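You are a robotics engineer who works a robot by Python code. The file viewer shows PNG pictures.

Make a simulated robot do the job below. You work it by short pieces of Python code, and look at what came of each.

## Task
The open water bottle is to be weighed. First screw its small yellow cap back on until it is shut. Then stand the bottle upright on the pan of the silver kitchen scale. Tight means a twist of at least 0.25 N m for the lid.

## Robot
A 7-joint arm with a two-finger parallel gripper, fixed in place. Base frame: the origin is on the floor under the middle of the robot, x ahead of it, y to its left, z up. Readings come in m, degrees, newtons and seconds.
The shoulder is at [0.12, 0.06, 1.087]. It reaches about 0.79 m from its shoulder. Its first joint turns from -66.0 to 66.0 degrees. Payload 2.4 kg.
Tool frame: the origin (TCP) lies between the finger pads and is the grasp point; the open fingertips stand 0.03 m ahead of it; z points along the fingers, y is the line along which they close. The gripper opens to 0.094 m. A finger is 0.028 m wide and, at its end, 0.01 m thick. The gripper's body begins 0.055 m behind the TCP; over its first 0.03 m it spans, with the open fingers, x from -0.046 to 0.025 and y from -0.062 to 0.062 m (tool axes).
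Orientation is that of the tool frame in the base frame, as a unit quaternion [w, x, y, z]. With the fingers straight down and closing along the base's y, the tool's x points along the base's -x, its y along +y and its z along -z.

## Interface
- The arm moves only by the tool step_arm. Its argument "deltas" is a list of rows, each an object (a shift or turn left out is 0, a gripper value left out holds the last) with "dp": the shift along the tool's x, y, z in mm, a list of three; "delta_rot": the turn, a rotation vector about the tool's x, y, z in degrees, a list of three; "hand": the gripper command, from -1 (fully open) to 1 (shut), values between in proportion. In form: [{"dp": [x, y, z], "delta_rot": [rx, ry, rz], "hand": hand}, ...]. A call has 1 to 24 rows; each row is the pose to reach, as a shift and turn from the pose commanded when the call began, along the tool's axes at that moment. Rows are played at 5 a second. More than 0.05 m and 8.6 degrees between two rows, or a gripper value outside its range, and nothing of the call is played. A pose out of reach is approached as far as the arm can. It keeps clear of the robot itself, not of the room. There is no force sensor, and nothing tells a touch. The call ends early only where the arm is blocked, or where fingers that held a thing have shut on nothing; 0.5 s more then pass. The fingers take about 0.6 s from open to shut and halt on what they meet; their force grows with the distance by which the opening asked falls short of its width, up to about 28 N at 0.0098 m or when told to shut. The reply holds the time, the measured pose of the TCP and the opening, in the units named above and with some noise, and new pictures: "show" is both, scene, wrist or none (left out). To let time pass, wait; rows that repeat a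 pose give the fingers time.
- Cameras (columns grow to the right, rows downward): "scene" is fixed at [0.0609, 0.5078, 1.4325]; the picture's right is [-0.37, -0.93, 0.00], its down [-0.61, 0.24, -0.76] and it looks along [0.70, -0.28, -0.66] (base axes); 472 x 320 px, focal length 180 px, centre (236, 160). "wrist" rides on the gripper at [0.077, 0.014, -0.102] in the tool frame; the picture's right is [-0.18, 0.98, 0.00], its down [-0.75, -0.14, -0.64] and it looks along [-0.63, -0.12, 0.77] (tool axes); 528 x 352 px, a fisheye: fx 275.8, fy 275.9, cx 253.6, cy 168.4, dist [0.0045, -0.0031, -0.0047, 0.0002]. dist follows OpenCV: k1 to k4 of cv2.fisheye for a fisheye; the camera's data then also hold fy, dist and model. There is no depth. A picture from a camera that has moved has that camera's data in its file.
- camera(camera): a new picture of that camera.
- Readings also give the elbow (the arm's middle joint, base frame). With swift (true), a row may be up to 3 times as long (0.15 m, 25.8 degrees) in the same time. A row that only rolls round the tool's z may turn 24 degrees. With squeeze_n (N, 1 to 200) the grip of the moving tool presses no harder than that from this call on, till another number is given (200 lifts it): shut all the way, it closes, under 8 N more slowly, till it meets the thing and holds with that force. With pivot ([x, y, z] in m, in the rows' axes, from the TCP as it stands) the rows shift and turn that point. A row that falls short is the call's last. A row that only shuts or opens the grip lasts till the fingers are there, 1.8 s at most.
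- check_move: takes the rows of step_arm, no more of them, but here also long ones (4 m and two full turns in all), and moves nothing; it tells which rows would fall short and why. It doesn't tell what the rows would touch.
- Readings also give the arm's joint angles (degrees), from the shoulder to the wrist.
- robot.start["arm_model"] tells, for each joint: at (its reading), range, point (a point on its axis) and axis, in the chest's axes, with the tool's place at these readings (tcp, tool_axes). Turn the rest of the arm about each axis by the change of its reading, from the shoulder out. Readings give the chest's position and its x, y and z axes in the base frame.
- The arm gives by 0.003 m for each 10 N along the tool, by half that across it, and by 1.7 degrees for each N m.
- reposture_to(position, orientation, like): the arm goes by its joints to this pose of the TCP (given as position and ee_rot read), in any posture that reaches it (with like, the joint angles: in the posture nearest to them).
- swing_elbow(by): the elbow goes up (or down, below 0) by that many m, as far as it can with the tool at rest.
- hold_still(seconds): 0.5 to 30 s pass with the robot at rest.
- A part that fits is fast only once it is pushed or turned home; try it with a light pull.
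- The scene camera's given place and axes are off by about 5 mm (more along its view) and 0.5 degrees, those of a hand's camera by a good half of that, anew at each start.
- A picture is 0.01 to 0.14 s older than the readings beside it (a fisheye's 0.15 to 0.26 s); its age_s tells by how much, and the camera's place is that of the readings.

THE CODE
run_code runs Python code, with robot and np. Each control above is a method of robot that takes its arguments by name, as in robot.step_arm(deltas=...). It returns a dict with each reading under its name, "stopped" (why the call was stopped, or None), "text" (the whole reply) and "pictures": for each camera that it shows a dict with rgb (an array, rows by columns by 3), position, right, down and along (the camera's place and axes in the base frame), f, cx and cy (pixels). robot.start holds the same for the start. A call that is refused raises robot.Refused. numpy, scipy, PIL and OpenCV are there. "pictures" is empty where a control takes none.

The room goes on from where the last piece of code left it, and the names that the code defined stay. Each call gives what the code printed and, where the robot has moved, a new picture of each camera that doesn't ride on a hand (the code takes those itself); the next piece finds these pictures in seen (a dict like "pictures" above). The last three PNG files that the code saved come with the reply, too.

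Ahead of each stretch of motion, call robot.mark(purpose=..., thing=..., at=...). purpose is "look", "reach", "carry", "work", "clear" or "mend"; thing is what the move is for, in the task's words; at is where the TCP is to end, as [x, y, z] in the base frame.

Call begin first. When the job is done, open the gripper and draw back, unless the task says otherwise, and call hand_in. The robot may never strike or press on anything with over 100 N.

Request:
begin()

```text
The code runs in /workdir/runs/start0.
time_s: 0.0
position: [0.2646, 0.3344, 1.2223]
ee_rot: [0.0, 0.0, 1.0, 0.001]
opening: 0.0939
joint angles: [-26.5, -35.6, 2.6, 90.8, 0.0, 86.6, 62.1]
elbow: [0.1399, 0.0952, 1.4117]
chest position: [-0.0006, 0.0001, 1.1196]
chest axes: [[1.0, 0.0, 0.0], [0.0, 1.0, 0.0], [0.0, 0.0, 1.0]]
at 0 s; pictures: scene
```

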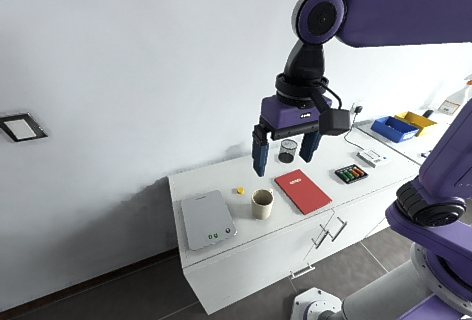

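```python
import numpy as np, cv2
from PIL import Image
print(robot.start.keys())
print(robot.start['text'])
print(robot.start['arm_model'])
s=robot.camera(camera='scene'); w=robot.camera(camera='wrist')
print(w['text'])
for k,v in w['pictures']['wrist'].items():
    if k!='rgb': print(k,v)
for k,v in s['pictures']['scene'].items():
    if k!='rgb': print(k,v)
S0=s['pictures']['scene']; W0=w['pictures']['wrist']
Image.fromarray(S0['rgb']).resize((1416,960),Image.LANCZOS).save('s.png')
Image.fromarray(W0['rgb']).resize((1584,1056),Image.LANCZOS).save('w.png')
```

```text
dict_keys(['stopped', 'text', 'time_s', 'position', 'ee_rot', 'opening', 'joint angles', 'elbow', 'chest position', 'chest axes', 'pictures', 'arm_model'])
time_s: 0.0
position: [0.2646, 0.3344, 1.2223]
ee_rot: [0.0, 0.0, 1.0, 0.001]
opening: 0.0939
joint angles: [-26.5, -35.6, 2.6, 90.8, 0.0, 86.6, 62.1]
elbow: [0.1399, 0.0952, 1.4117]
chest position: [-0.0006, 0.0001, 1.1196]
chest axes: [[1.0, 0.0, 0.0], [0.0, 1.0, 0.0], [0.0, 0.0, 1.0]]
{'at': [-26.51, -35.61, 2.63, 90.81, -0.01, 86.56, 62.12], 'range': [[-64.0, 64.0], [-129.0, 129.0], [-84.0, 118.0], [2.0, 147.0], [-164.0, 164.0], [-115.0, 115.0], [-172.0, 172.0]], 'point': [[0.0, 0.0, -0.113], [0.1199, 0.0598, -0.033], [0.1199, 0.0598, 0.0], [0.1385, 0.095, 0.2897], [0.1794, 0.1723, 0.311], [0.2647, 0.3336, 0.3], [0.2647, 0.3336, 0.237]], 'axis': [[0.0, 0.0, -1.0], [0.0, 0.0, -1.0], [-0.884, 0.4676, 0.0], [-0.884, 0.4676, 0.0], [0.4667, 0.8824, -0.06], [-0.884, 0.4676, -0.0001], [0.0001, 0.0, -1.0]], 'slides': [False, False, False, False, False, False, False], 'tcp': [0.2648, 0.3336, 0.102], 'tool_axes': [[-1.0, 0.0, -0.0001], [0.0, 1.0, 0.0], [0.0001, 0.0, -1.0]]}
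taken
position [0.1879 0.349  1.3222]
right [ 1.837e-01  9.830e-01 -1.000e-04]
down [ 0.7536 -0.1407  0.6421]
along [ 0.6311 -0.118  -0.7666]
f 275.8
cx 253.6
cy 168.4
fy 275.9
dist [ 0.0045 -0.0031 -0.0047  0.0002]
model fisheye
age_s 0.228
position [0.0609 0.5078 1.4325]
right [-0.3698 -0.9291  0.    ]
down [-0.609   0.2424 -0.7553]
along [ 0.7017 -0.2793 -0.6554]
f 180.2
cx 236.0
cy 160.0
age_s 0.11
at 0 s; pictures: s.png, w.png
```

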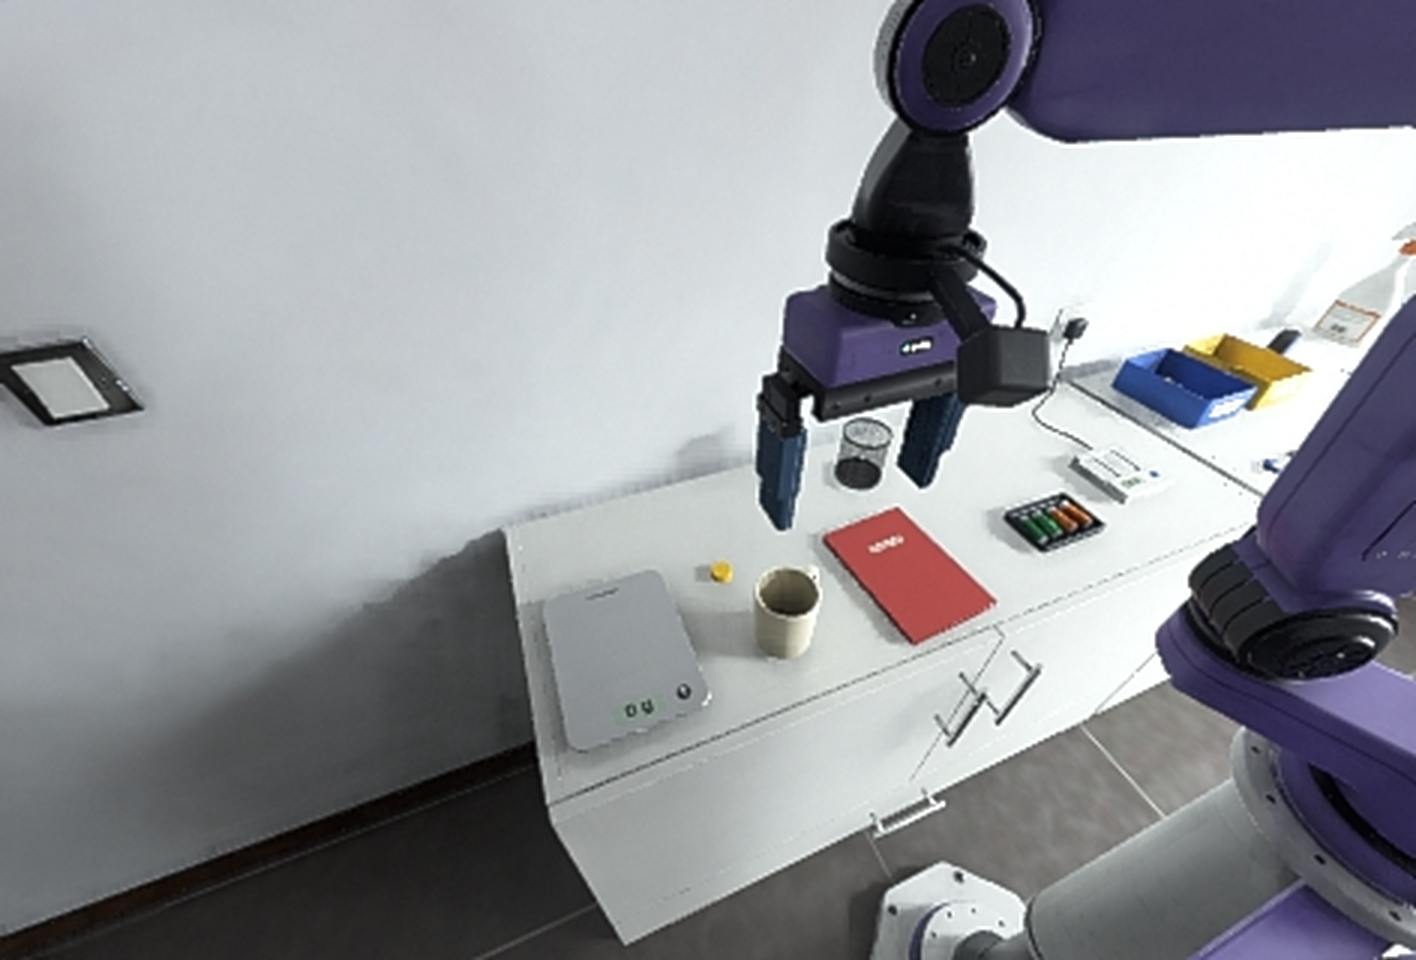

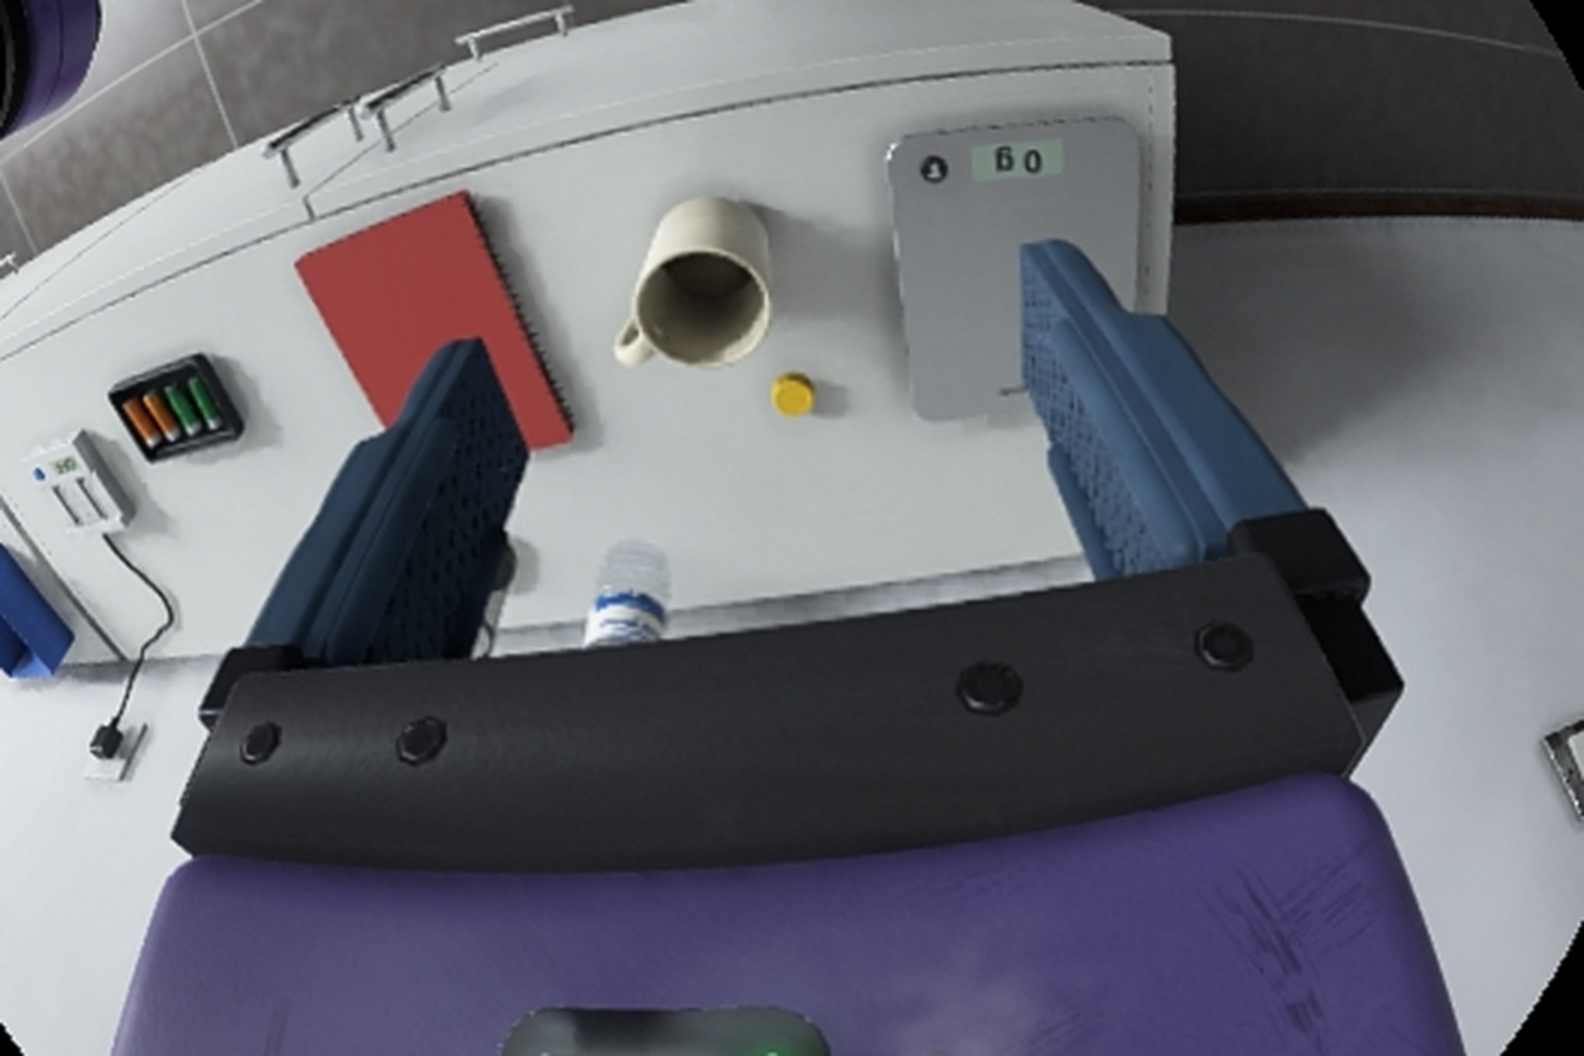

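```python
from scipy.spatial.transform import Rotation as Rot
def ray(P,u,v):
    if P.get('model')=='fisheye':
        K=np.array([[P['f'],0,P['cx']],[0,P['fy'],P['cy']],[0,0,1.]])
        xd=(u-P['cx'])/P['f']; yd=(v-P['cy'])/P['fy']; td=np.hypot(xd,yd); k=P['dist']; t=td
        for i in range(20): t=td/(1+k[0]*t**2+k[1]*t**4+k[2]*t**6+k[3]*t**8)
        c=np.array([np.sin(t)*xd/max(td,1e-9),np.sin(t)*yd/max(td,1e-9),np.cos(t)])
    else:
        c=np.array([(u-P['cx'])/P['f'],(v-P['cy'])/P['f'],1.])
    d=c[0]*np.array(P['right'])+c[1]*np.array(P['down'])+c[2]*np.array(P['along'])
    return np.array(P['position']),d/np.linalg.norm(d)
def proj(P,X):
    X=np.atleast_2d(X)-np.array(P['position'])
    x=X@np.array(P['right']);y=X@np.array(P['down']);z=X@np.array(P['along'])
    if P.get('model')=='fisheye':
        r=np.hypot(x,y);t=np.arctan2(r,z);k=P['dist'];td=t*(1+k[0]*t**2+k[1]*t**4+k[2]*t**6+k[3]*t**8)
        return np.c_[P['cx']+P['f']*td*x/r,P['cy']+P['fy']*td*y/r]
    return np.c_[P['cx']+P['f']*x/z,P['cy']+P['f']*y/z]
def tri(*obs):
    A=np.zeros((3,3));b=np.zeros(3);rs=[]
    for P,u,v in obs:
        o,d=ray(P,u,v);M=np.eye(3)-np.outer(d,d);A+=M;b+=M@o;rs.append((o,M))
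    X=np.linalg.solve(A,b)
    return X,[np.linalg.norm(M@(X-o)) for o,M in rs]
def onz(P,u,v,z):
    o,d=ray(P,u,v);return o+d*(z-o[2])/d[2]
def crop(P,u0,v0,u1,v1,k,name):
    im=Image.fromarray(P['rgb'][v0:v1,u0:u1]).resize(((u1-u0)*k,(v1-v0)*k),Image.BICUBIC);im.save(name);return im
np.set_printoptions(precision=4,suppress=True)
def d3(u,v): return ((u+.5)/3-.5,(v+.5)/3-.5)
for n,a,b in [('cap',(721,570),(793,397)),('button',(684,691),(934,169)),('nb1',(916,642),(466,191)),('nb2',(996,602),(297,264)),('nb3',(824,538),(572,437)),('corner',(551,803),(1172,62)),('mug',(787,591),(703,307)),('0',(631,710),(1032,161))]:
    print(n,tri((S0,*d3(*a)),(W0,*d3(*b))))
crop(S0,160,120,320,270,7,'a.png');crop(W0,170,100,330,230,7,'b.png')
```

```text
cap (array([0.4812, 0.3185, 0.8697]), [np.float64(0.006876292021738959), np.float64(0.006876292021739088)])
button (array([0.3391, 0.4218, 0.8745]), [np.float64(0.005493568637867608), np.float64(0.005493568637867619)])
nb1 (array([0.2859, 0.1714, 0.9078]), [np.float64(0.001150175498548036), np.float64(0.001150175498548093)])
nb2 (array([0.2962, 0.0495, 0.9067]), [np.float64(0.0001717537568435312), np.float64(0.00017175375684357487)])
nb3 (array([0.4667, 0.1748, 0.8923]), [np.float64(0.004580976552600192), np.float64(0.004580976552600111)])
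corner (array([0.2895, 0.5767, 0.8552]), [np.float64(0.005050852989646851), np.float64(0.00505085298964684)])
mug (array([0.3661, 0.2898, 0.9529]), [np.float64(0.0057053128249997245), np.float64(0.005705312824999609)])
0 (array([0.3428, 0.4808, 0.8683]), [np.float64(0.005591989638563977), np.float64(0.005591989638563977)])
at 0 s; pictures: a.png, b.png
```

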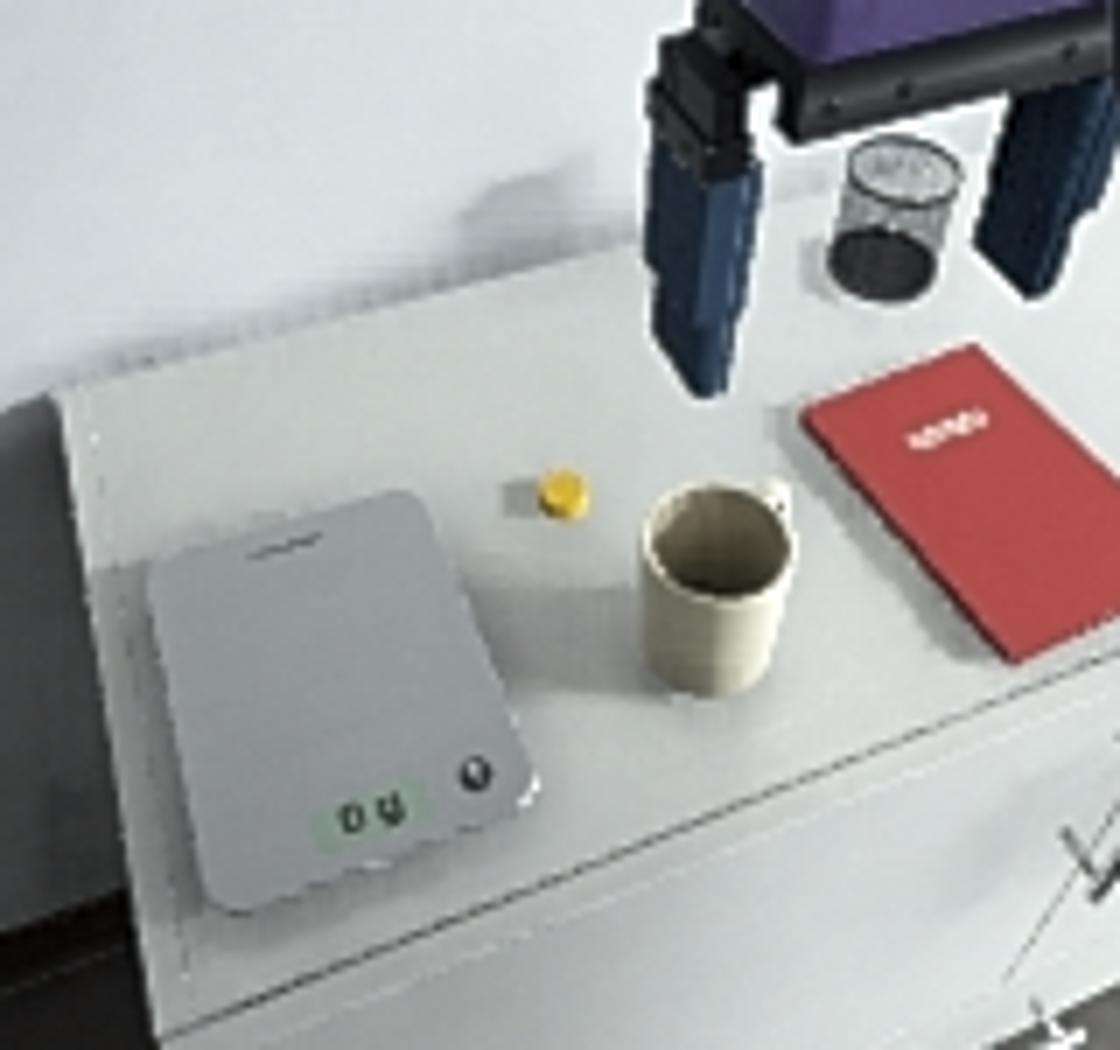

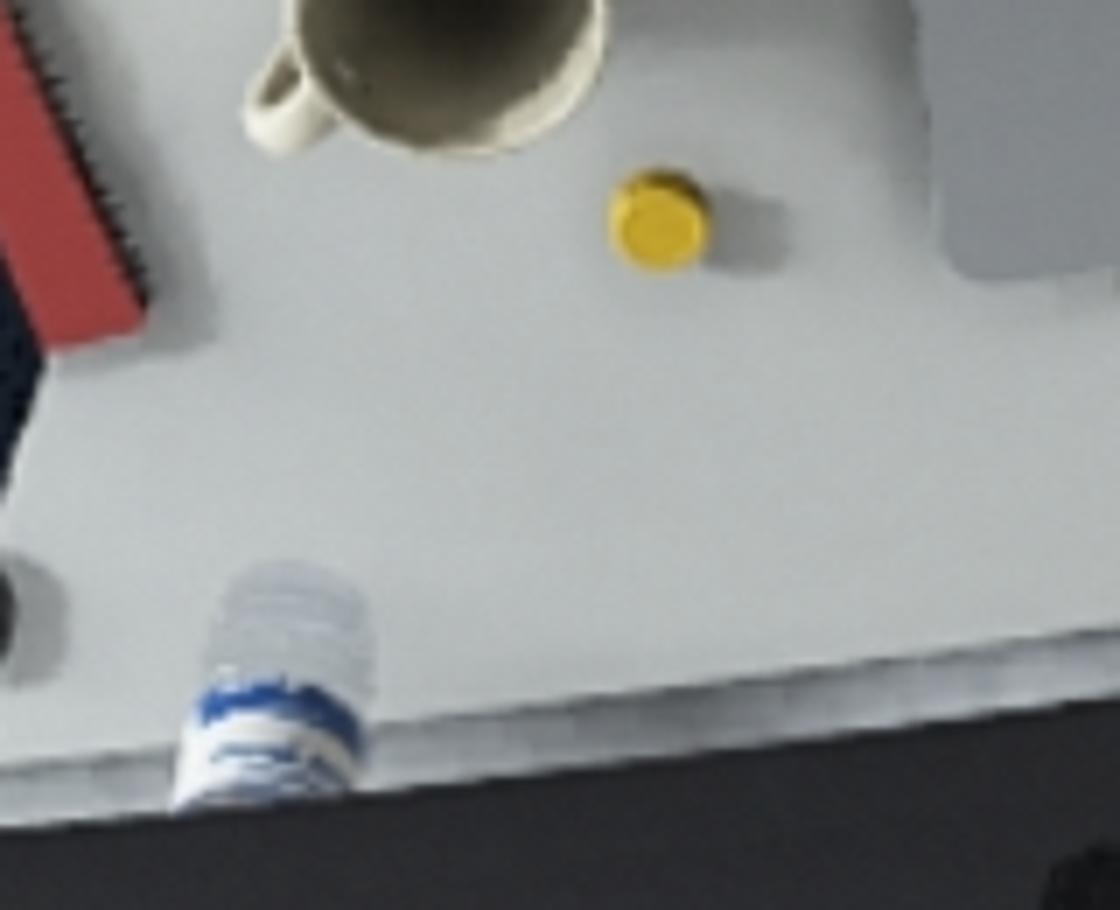

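```python
for z in (0.855,0.87,0.885):
    print(z,'bottle front',onz(W0,211.5,180,z),'back edge',onz(W0,224,203,z),onz(W0,329,189.5,z),'S back',onz(S0,167,176,z),onz(S0,250,154,z), 'cap',onz(W0,264,132,z+.015),onz(S0,240,189.7,z+.015))
print('wall floor',onz(S0,*d3(300,850),0),onz(S0,*d3(100,925),0),onz(W0,*d3(1300,190),0))
def q2R(q): return Rot.from_quat([q[1],q[2],q[3],q[0]])
R0=Rot.from_matrix(np.diag([-1.,1,-1]))
def Ryaw(a): return Rot.from_euler('z',a,degrees=True)*R0   # a=0: camera toward -x ; a>0 counter-clockwise from above
cmd={'p':np.array(robot.start['position']),'R':q2R(robot.start['ee_rot'])}
Rs=cmd['R']
camT={k:Rs.inv().apply(np.array(W0[k])) for k in('right','down','along')};camT['position']=Rs.inv().apply(np.array(W0['position'])-cmd['p'])
print(camT)
def simcam(p,R):
    P=dict(W0)
    for k in('right','down','along'):P[k]=R.apply(camT[k])
    P['position']=np.array(p)+R.apply(camT['position']);return P
for p,a in [((.40,.325,1.18),20),((.44,.32,1.16),30),((.46,.32,1.15),35),((.48,.32,1.12),45),((.48,.32,1.05),60),((.48,.32,.98),60)]:
    print(p,a,proj(simcam(p,Ryaw(a)),[[.62,.19,.87],[.62,.19,1.06],[.48,.32,.88]]).round().tolist())
print(proj(S0,[[.62,.19,.87],[.62,.19,1.06]]))
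print(w.keys())
```

```text
0.855 bottle front [0.589  0.1751 0.855 ] back edge [0.6696 0.1838 0.855 ] [0.6719 0.4449 0.855 ] S back [0.6918 0.5861 0.855 ] [0.6961 0.1783 0.855 ] cap [0.4735 0.3161 0.87  ] [0.4887 0.3203 0.87  ]
0.87 bottle front [0.5761 0.1806 0.87  ] back edge [0.6541 0.1892 0.87  ] [0.6563 0.4418 0.87  ] S back [0.6754 0.5841 0.87  ] [0.6796 0.1869 0.87  ] cap [0.464  0.3172 0.885 ] [0.4773 0.3253 0.885 ]
0.885 bottle front [0.5633 0.1862 0.885 ] back edge [0.6386 0.1945 0.885 ] [0.6408 0.4388 0.885 ] S back [0.659  0.5821 0.885 ] [0.6631 0.1955 0.885 ] cap [0.4546 0.3183 0.9   ] [0.4659 0.3303 0.9   ]
wall floor [ 0.7531  1.2285 -0.    ] [0.755 1.593 0.   ] [0.7078 1.2674 0.    ]
{'right': array([-0.1837,  0.983 ,  0.0021]), 'down': array([-0.7536, -0.1394, -0.6424]), 'along': array([-0.6311, -0.1195,  0.7664]), 'position': array([ 0.0767,  0.0148, -0.0999])}
(0.4, 0.325, 1.18) 20 [[162.0, 139.0], [129.0, 218.0], [242.0, 79.0]]
(0.44, 0.32, 1.16) 30 [[145.0, 112.0], [97.0, 193.0], [244.0, 58.0]]
(0.46, 0.32, 1.15) 35 [[137.0, 96.0], [81.0, 176.0], [248.0, 46.0]]
(0.48, 0.32, 1.12) 45 [[122.0, 75.0], [47.0, 156.0], [254.0, 38.0]]
(0.48, 0.32, 1.05) 60 [[87.0, 59.0], [-30.0, 162.0], [254.0, 54.0]]
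(0.48, 0.32, 0.98) 60 [[53.0, 83.0], [-82.0, 240.0], [254.0, 79.0]]
[[254.7704 161.5543]
 [257.9934 126.1631]]
dict_keys(['stopped', 'text', 'taken', 'pictures'])
at 0 s; pictures: none, as the robot has not moved
```

```python
from scipy.spatial.transform import Slerp
def hand_for(op): return float(np.clip(1-2*op/0.094,-1,1))
def rows_for(poses,hands=None):
    rows=[]
    for i,(p,R) in enumerate(poses):
        r={'dp':(cmd['R'].inv().apply(np.array(p)-cmd['p'])*1000).tolist(),'delta_rot':(cmd['R'].inv()*R).as_rotvec(degrees=True).tolist()}
        if hands is not None and hands[i] is not None: r['hand']=float(hands[i])
        rows.append(r)
    return rows
def ease(n):
    t=np.arange(1,n+1)/n
    return 0.5*t+0.5*(0.5-0.5*np.cos(np.pi*t)) if n>2 else t
def line(p,R,n=None,vp=0.035,vr=6.3,p0=None,Ra=None):
    p0=cmd['p'] if p0 is None else np.array(p0); Ra=cmd['R'] if Ra is None else Ra
    p=np.array(p,float); rv=(Ra.inv()*R).as_rotvec()
    if n is None: n=max(1,int(np.ceil(max(np.linalg.norm(p-p0)/vp,np.degrees(np.linalg.norm(rv))/vr))))
    return [(p0+(p-p0)*s,Ra*Rot.from_rotvec(rv*s)) for s in ease(n)]
LOG=[]
def play(poses,hands=None,**kw):
    rows=rows_for(poses,hands)
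    r=robot.step_arm(deltas=rows,**kw)
    cmd['p'],cmd['R']=np.array(poses[-1][0],float),poses[-1][1]
    dp=(np.array(r['position'])-cmd['p'])*1000; dr=(q2R(r['ee_rot'])*cmd['R'].inv()).as_rotvec(degrees=True)
    print('t',r['time_s'],'pos',r['position'],'err mm',dp.round(1),'err deg',dr.round(2),'open',r['opening'],'stopped',r['stopped'],'\n  j',r['joint angles'])
    if r['stopped']: print(r['text'])
    LOG.append((dict(cmd),r))
    return r
def check(poses):
    c=robot.check_move(deltas=rows_for(poses)); print(c['text']); return c
def snap(cam,n=4):
    ps=[robot.camera(camera=cam)['pictures'][cam] for i in range(n)]
    P=dict(ps[-1]); P['rgb']=np.mean([p['rgb'].astype(float) for p in ps],0).round().astype(np.uint8)
    for k in('position','right','down','along'): P[k]=np.mean([p[k] for p in ps],0)
    return P
def big(P,name,k=3):
    h,w_=P['rgb'].shape[:2];Image.fromarray(P['rgb']).resize((w_*k,h*k),Image.BICUBIC).save(name)
S0=snap('scene');W0=snap('wrist')
ps=line((.47,.32,1.11),Ryaw(45))
check(ps+line((.475,.32,.89),Ryaw(60),p0=ps[-1][0],Ra=ps[-1][1]))
robot.mark(purpose='reach',thing='small yellow cap',at=[.475,.32,.895])
n=len(ps)
r=play(ps,np.linspace(-1,hand_for(.056),n+1)[1:])
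S1=snap('scene');W1=snap('wrist');big(W1,'w.png');big(S1,'s.png')
```

```text
every row is in reach
t 2.0 pos [0.4702, 0.3184, 1.1095] err mm [ 0.2 -1.6 -0.5] err deg [-0.04  0.11  0.03] open 0.0558 stopped None 
  j [-12.3, -28.1, 32.9, 71.7, 0.1, 75.5, -4.7]
at 2 s; pictures: scene, w.png, s.png
```

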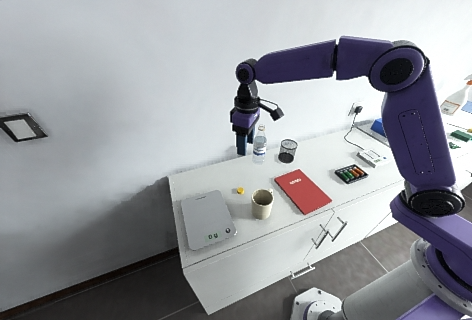

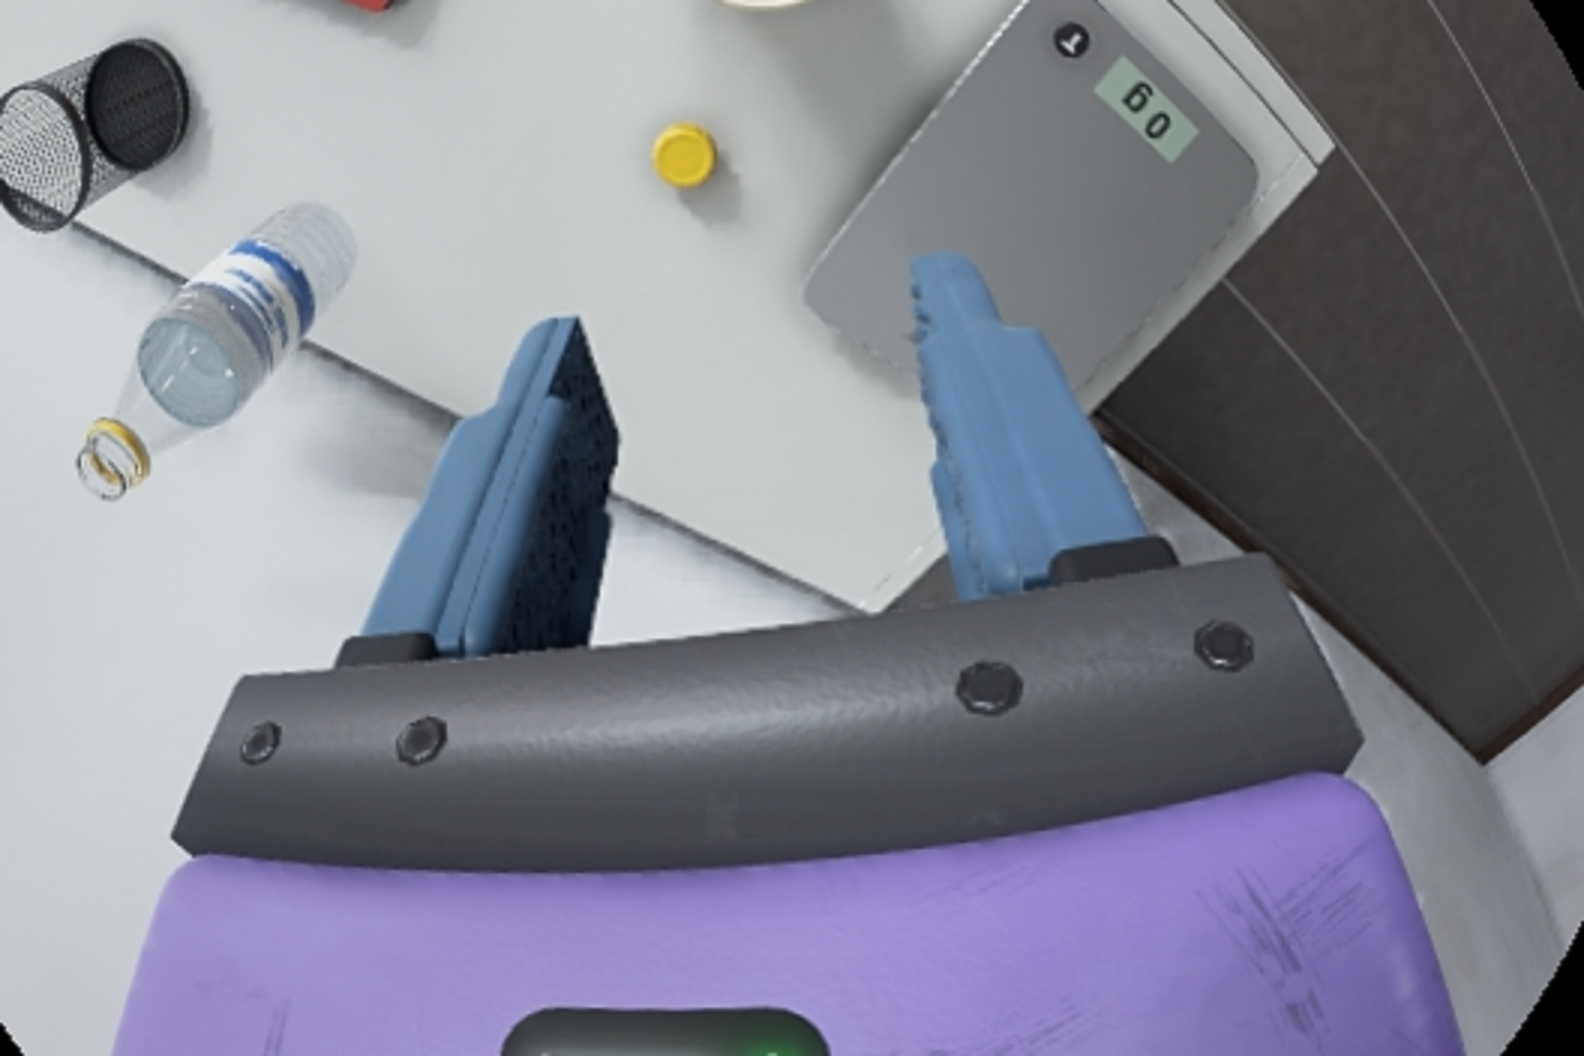

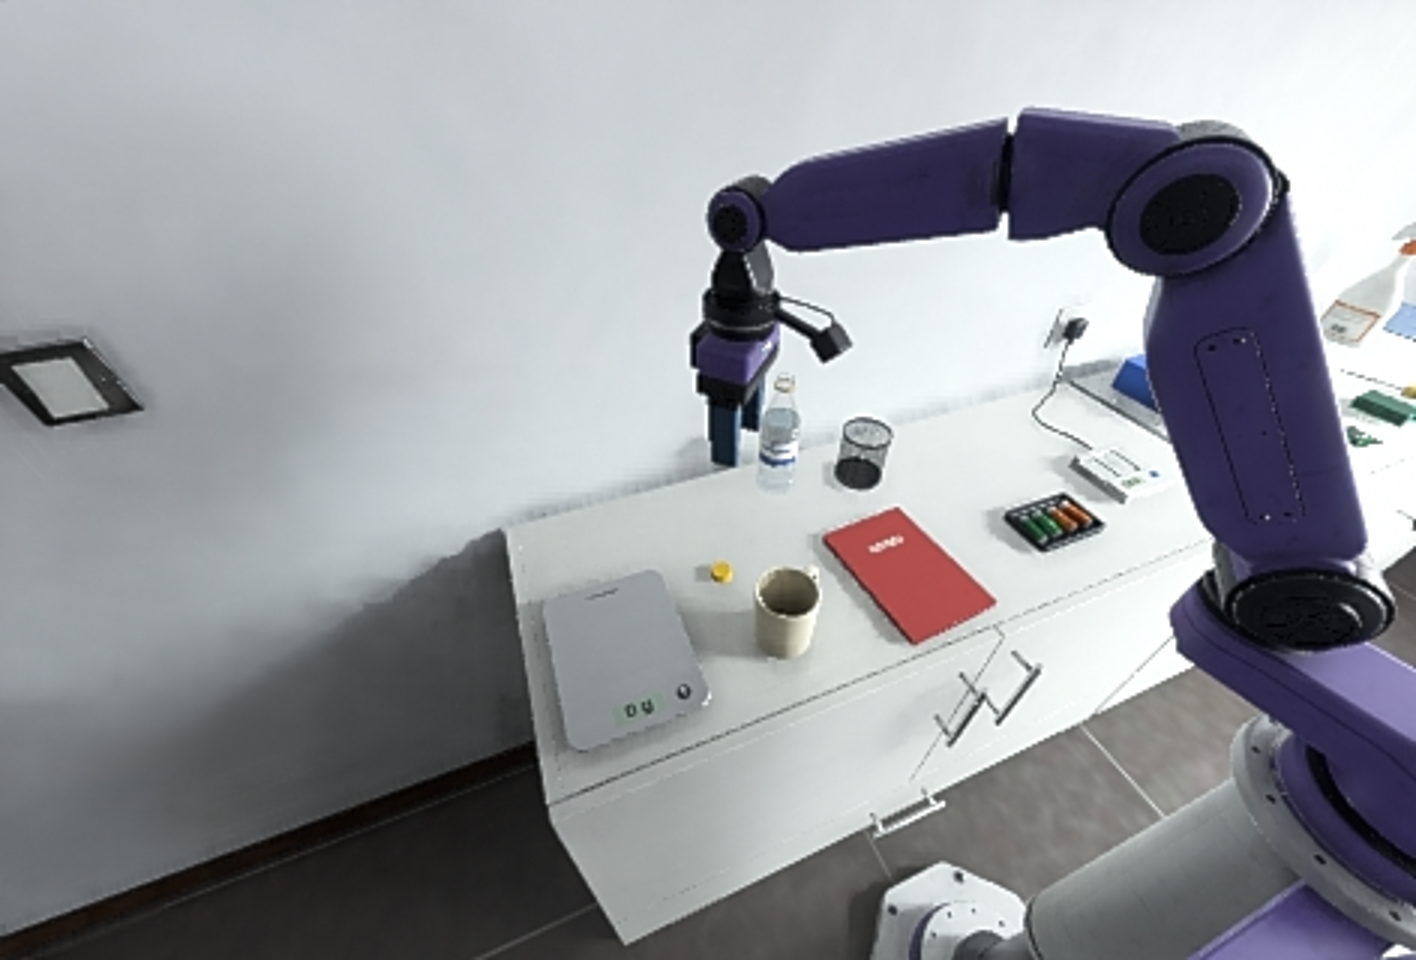

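```python
for n,a,b,c in [('cap',(721,570),(793,397),(685,157)),('button',(684,691),(934,169),(1071,40)),('0',(631,710),(1032,161),(1157,125)),('mouth',(786,378),None,(101,470)),('backcorner',(502,528),None,(872,614))]:
    o=[(P,*d3(*x)) for P,x in((S0,a),(W0,b),(W1,c)) if x]
    print(n,tri(*o), 'wrist only',tri(*o[1:]) if b else '')
crop(W1,10,55,130,175,9,'a.png');crop(S1,235,110,305,175,14,'b.png');crop(W1,200,25,260,85,14,'c.png')
```

```text
cap (array([0.5128, 0.3085, 0.8257]), [np.float64(0.007841458249152035), np.float64(0.010400565372386704), np.float64(0.0033288090506498466)]) wrist only (array([0.5265, 0.3096, 0.7858]), [np.float64(0.00039938390099964393), np.float64(0.0003993839009996645)])
button (array([0.3579, 0.4197, 0.8303]), [np.float64(0.008218829923440136), np.float64(0.011019835910505236), np.float64(0.005420917266414856)]) wrist only (array([0.3571, 0.4281, 0.7998]), [np.float64(0.00269024766709028), np.float64(0.002690247667090214)])
0 (array([0.359 , 0.4829, 0.8297]), [np.float64(0.008177937557643934), np.float64(0.010372307884725707), np.float64(0.005539592171001724)]) wrist only (array([0.3582, 0.4944, 0.8015]), [np.float64(0.0025071218063059835), np.float64(0.002507121806305933)])
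mouth (array([0.5872, 0.1908, 1.0779]), [np.float64(0.0025862147139134734), np.float64(0.002586214713913499)]) wrist only 
backcorner (array([0.7244, 0.5878, 0.8166]), [np.float64(0.008209927727168137), np.float64(0.008209927727168023)]) wrist only
at 2 s; pictures: a.png, b.png, c.png
```

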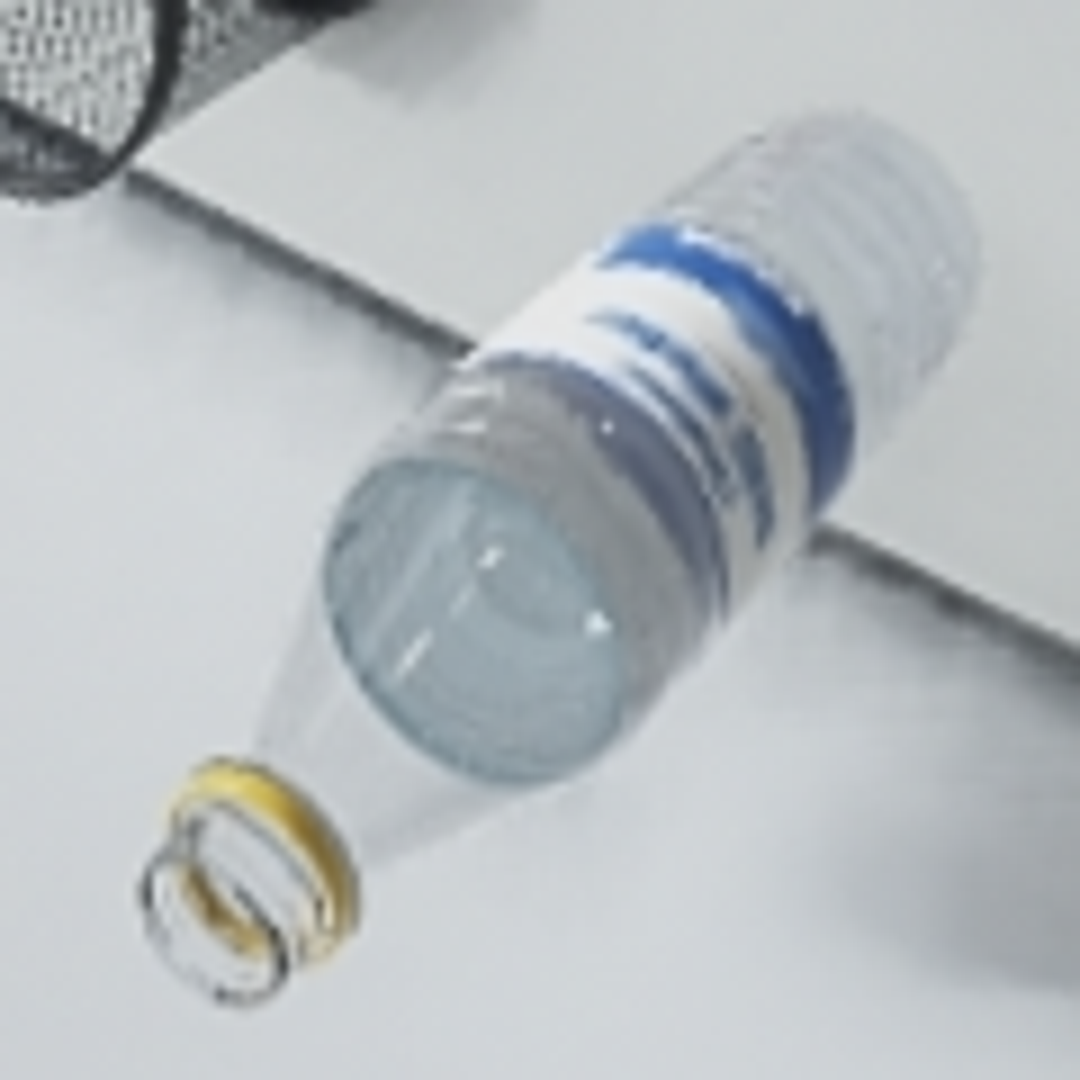

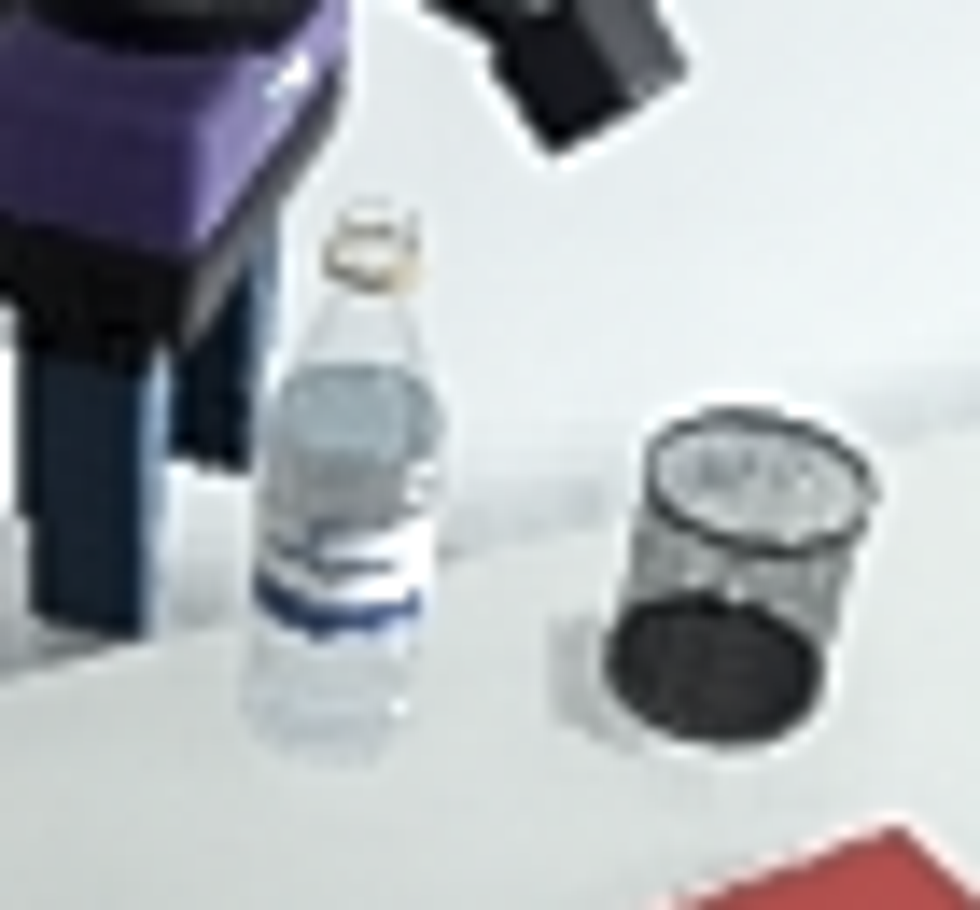

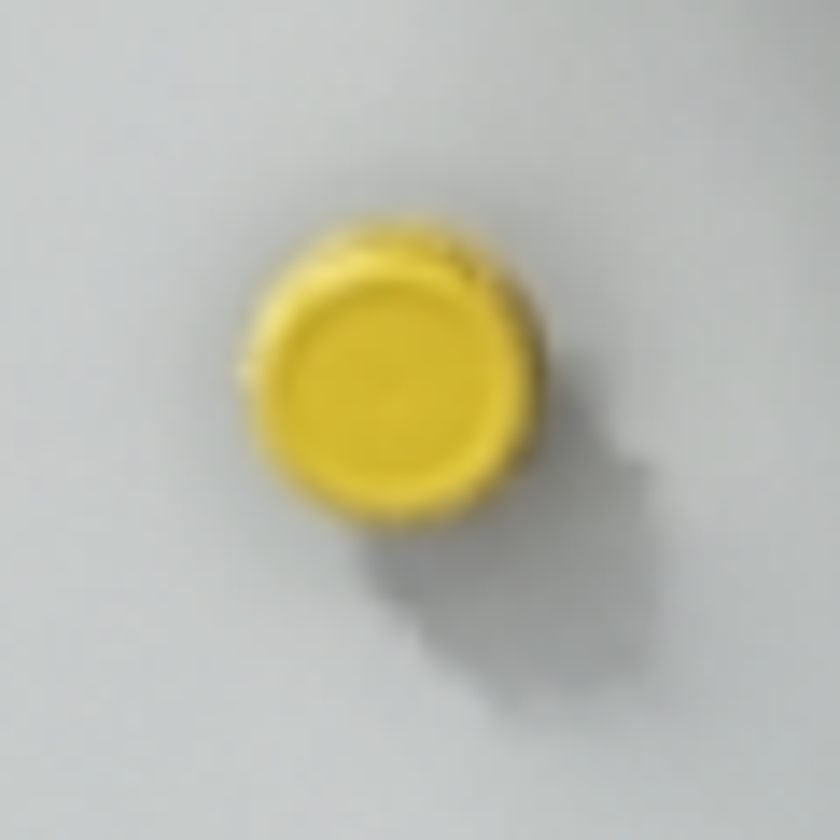

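```python
from PIL import ImageDraw
def sheet(items,name,h=12,k=12,cols=5):
    W=2*h*k; rows=(len(items)+cols-1)//cols
    im=Image.new('RGB',(cols*(W+6),rows*(W+6)),'black')
    for i,(lab,P,u,v) in enumerate(items):
        M=np.array([[1/k,0,u-h+0.5/k],[0,1/k,v-h+0.5/k]])
        c=cv2.warpAffine(P['rgb'],M,(W,W),flags=cv2.INTER_CUBIC|cv2.WARP_INVERSE_MAP)
        c=Image.fromarray(c);d=ImageDraw.Draw(c);m=W/2
        for a,b in((-14,-5),(5,14)):
            d.line([m+a,m,m+b,m],fill=(255,0,255));d.line([m,m+a,m,m+b],fill=(255,0,255))
        d.text((3,3),f'{lab} {u:.1f},{v:.1f}',fill=(255,0,0))
        im.paste(c,((i%cols)*(W+6),(i//cols)*(W+6)))
    im.save(name)
PIC={'S':S1,'W0':W0,'W1':W1}
F={'cap':{'S':(721,570),'W0':(792,397),'W1':(683,157)},
'button':{'S':(684,691),'W0':(934,169),'W1':(1071,40)},
'0':{'S':(631,710),'W0':(1032,161),'W1':(1157,125)},
'fl':{'S':(549,803),'W0':(1174,62),'W1':(1320,166)},
'bl':{'S':(502,528),'W1':(872,614)},
'nb1':{'S':(916,642),'W0':(466,191)},'nb2':{'S':(996,602),'W0':(297,264)},'nb3':{'S':(824,538),'W0':(572,437),'W1':(383,10)},
'blue':{'S':(1154,474),'W0':(39,474)},'plug':{'S':(1076,328),'W0':(105,741)},
'mug':{'S':(787,591),'W0':(703,307)},
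'pen':{'S':(858,473),'W1':(138,103)},'water':{'S':(781,418),'W1':(189,372)},'ring':{'S':(784,385),'W1':(117,453)}}
F={n:{c:d3(*x) for c,x in o.items()} for n,o in F.items()}
it=[(n+' '+c,PIC[c],*x) for n,o in F.items() for c,x in o.items()]
sheet(it[:20],'a.png');sheet(it[20:],'b.png')
for P in (W0,W1): print({k:P[k] for k in('position','right','down','along')})
print(LOG[-1][1]['ee_rot'])
```

```text
{'position': array([0.1879, 0.349 , 1.3222]), 'right': array([ 0.1837,  0.983 , -0.0001]), 'down': array([ 0.7536, -0.1407,  0.6421]), 'along': array([ 0.6311, -0.118 , -0.7666])}
{'position': array([0.4065, 0.2746, 1.2108]), 'right': array([-0.5654,  0.8248,  0.0015]), 'down': array([0.6343, 0.4336, 0.64  ]), 'along': array([ 0.5272,  0.3628, -0.7684])}
[-0.001, -0.383, 0.924, 0.0]
at 2 s; pictures: a.png, b.png
```

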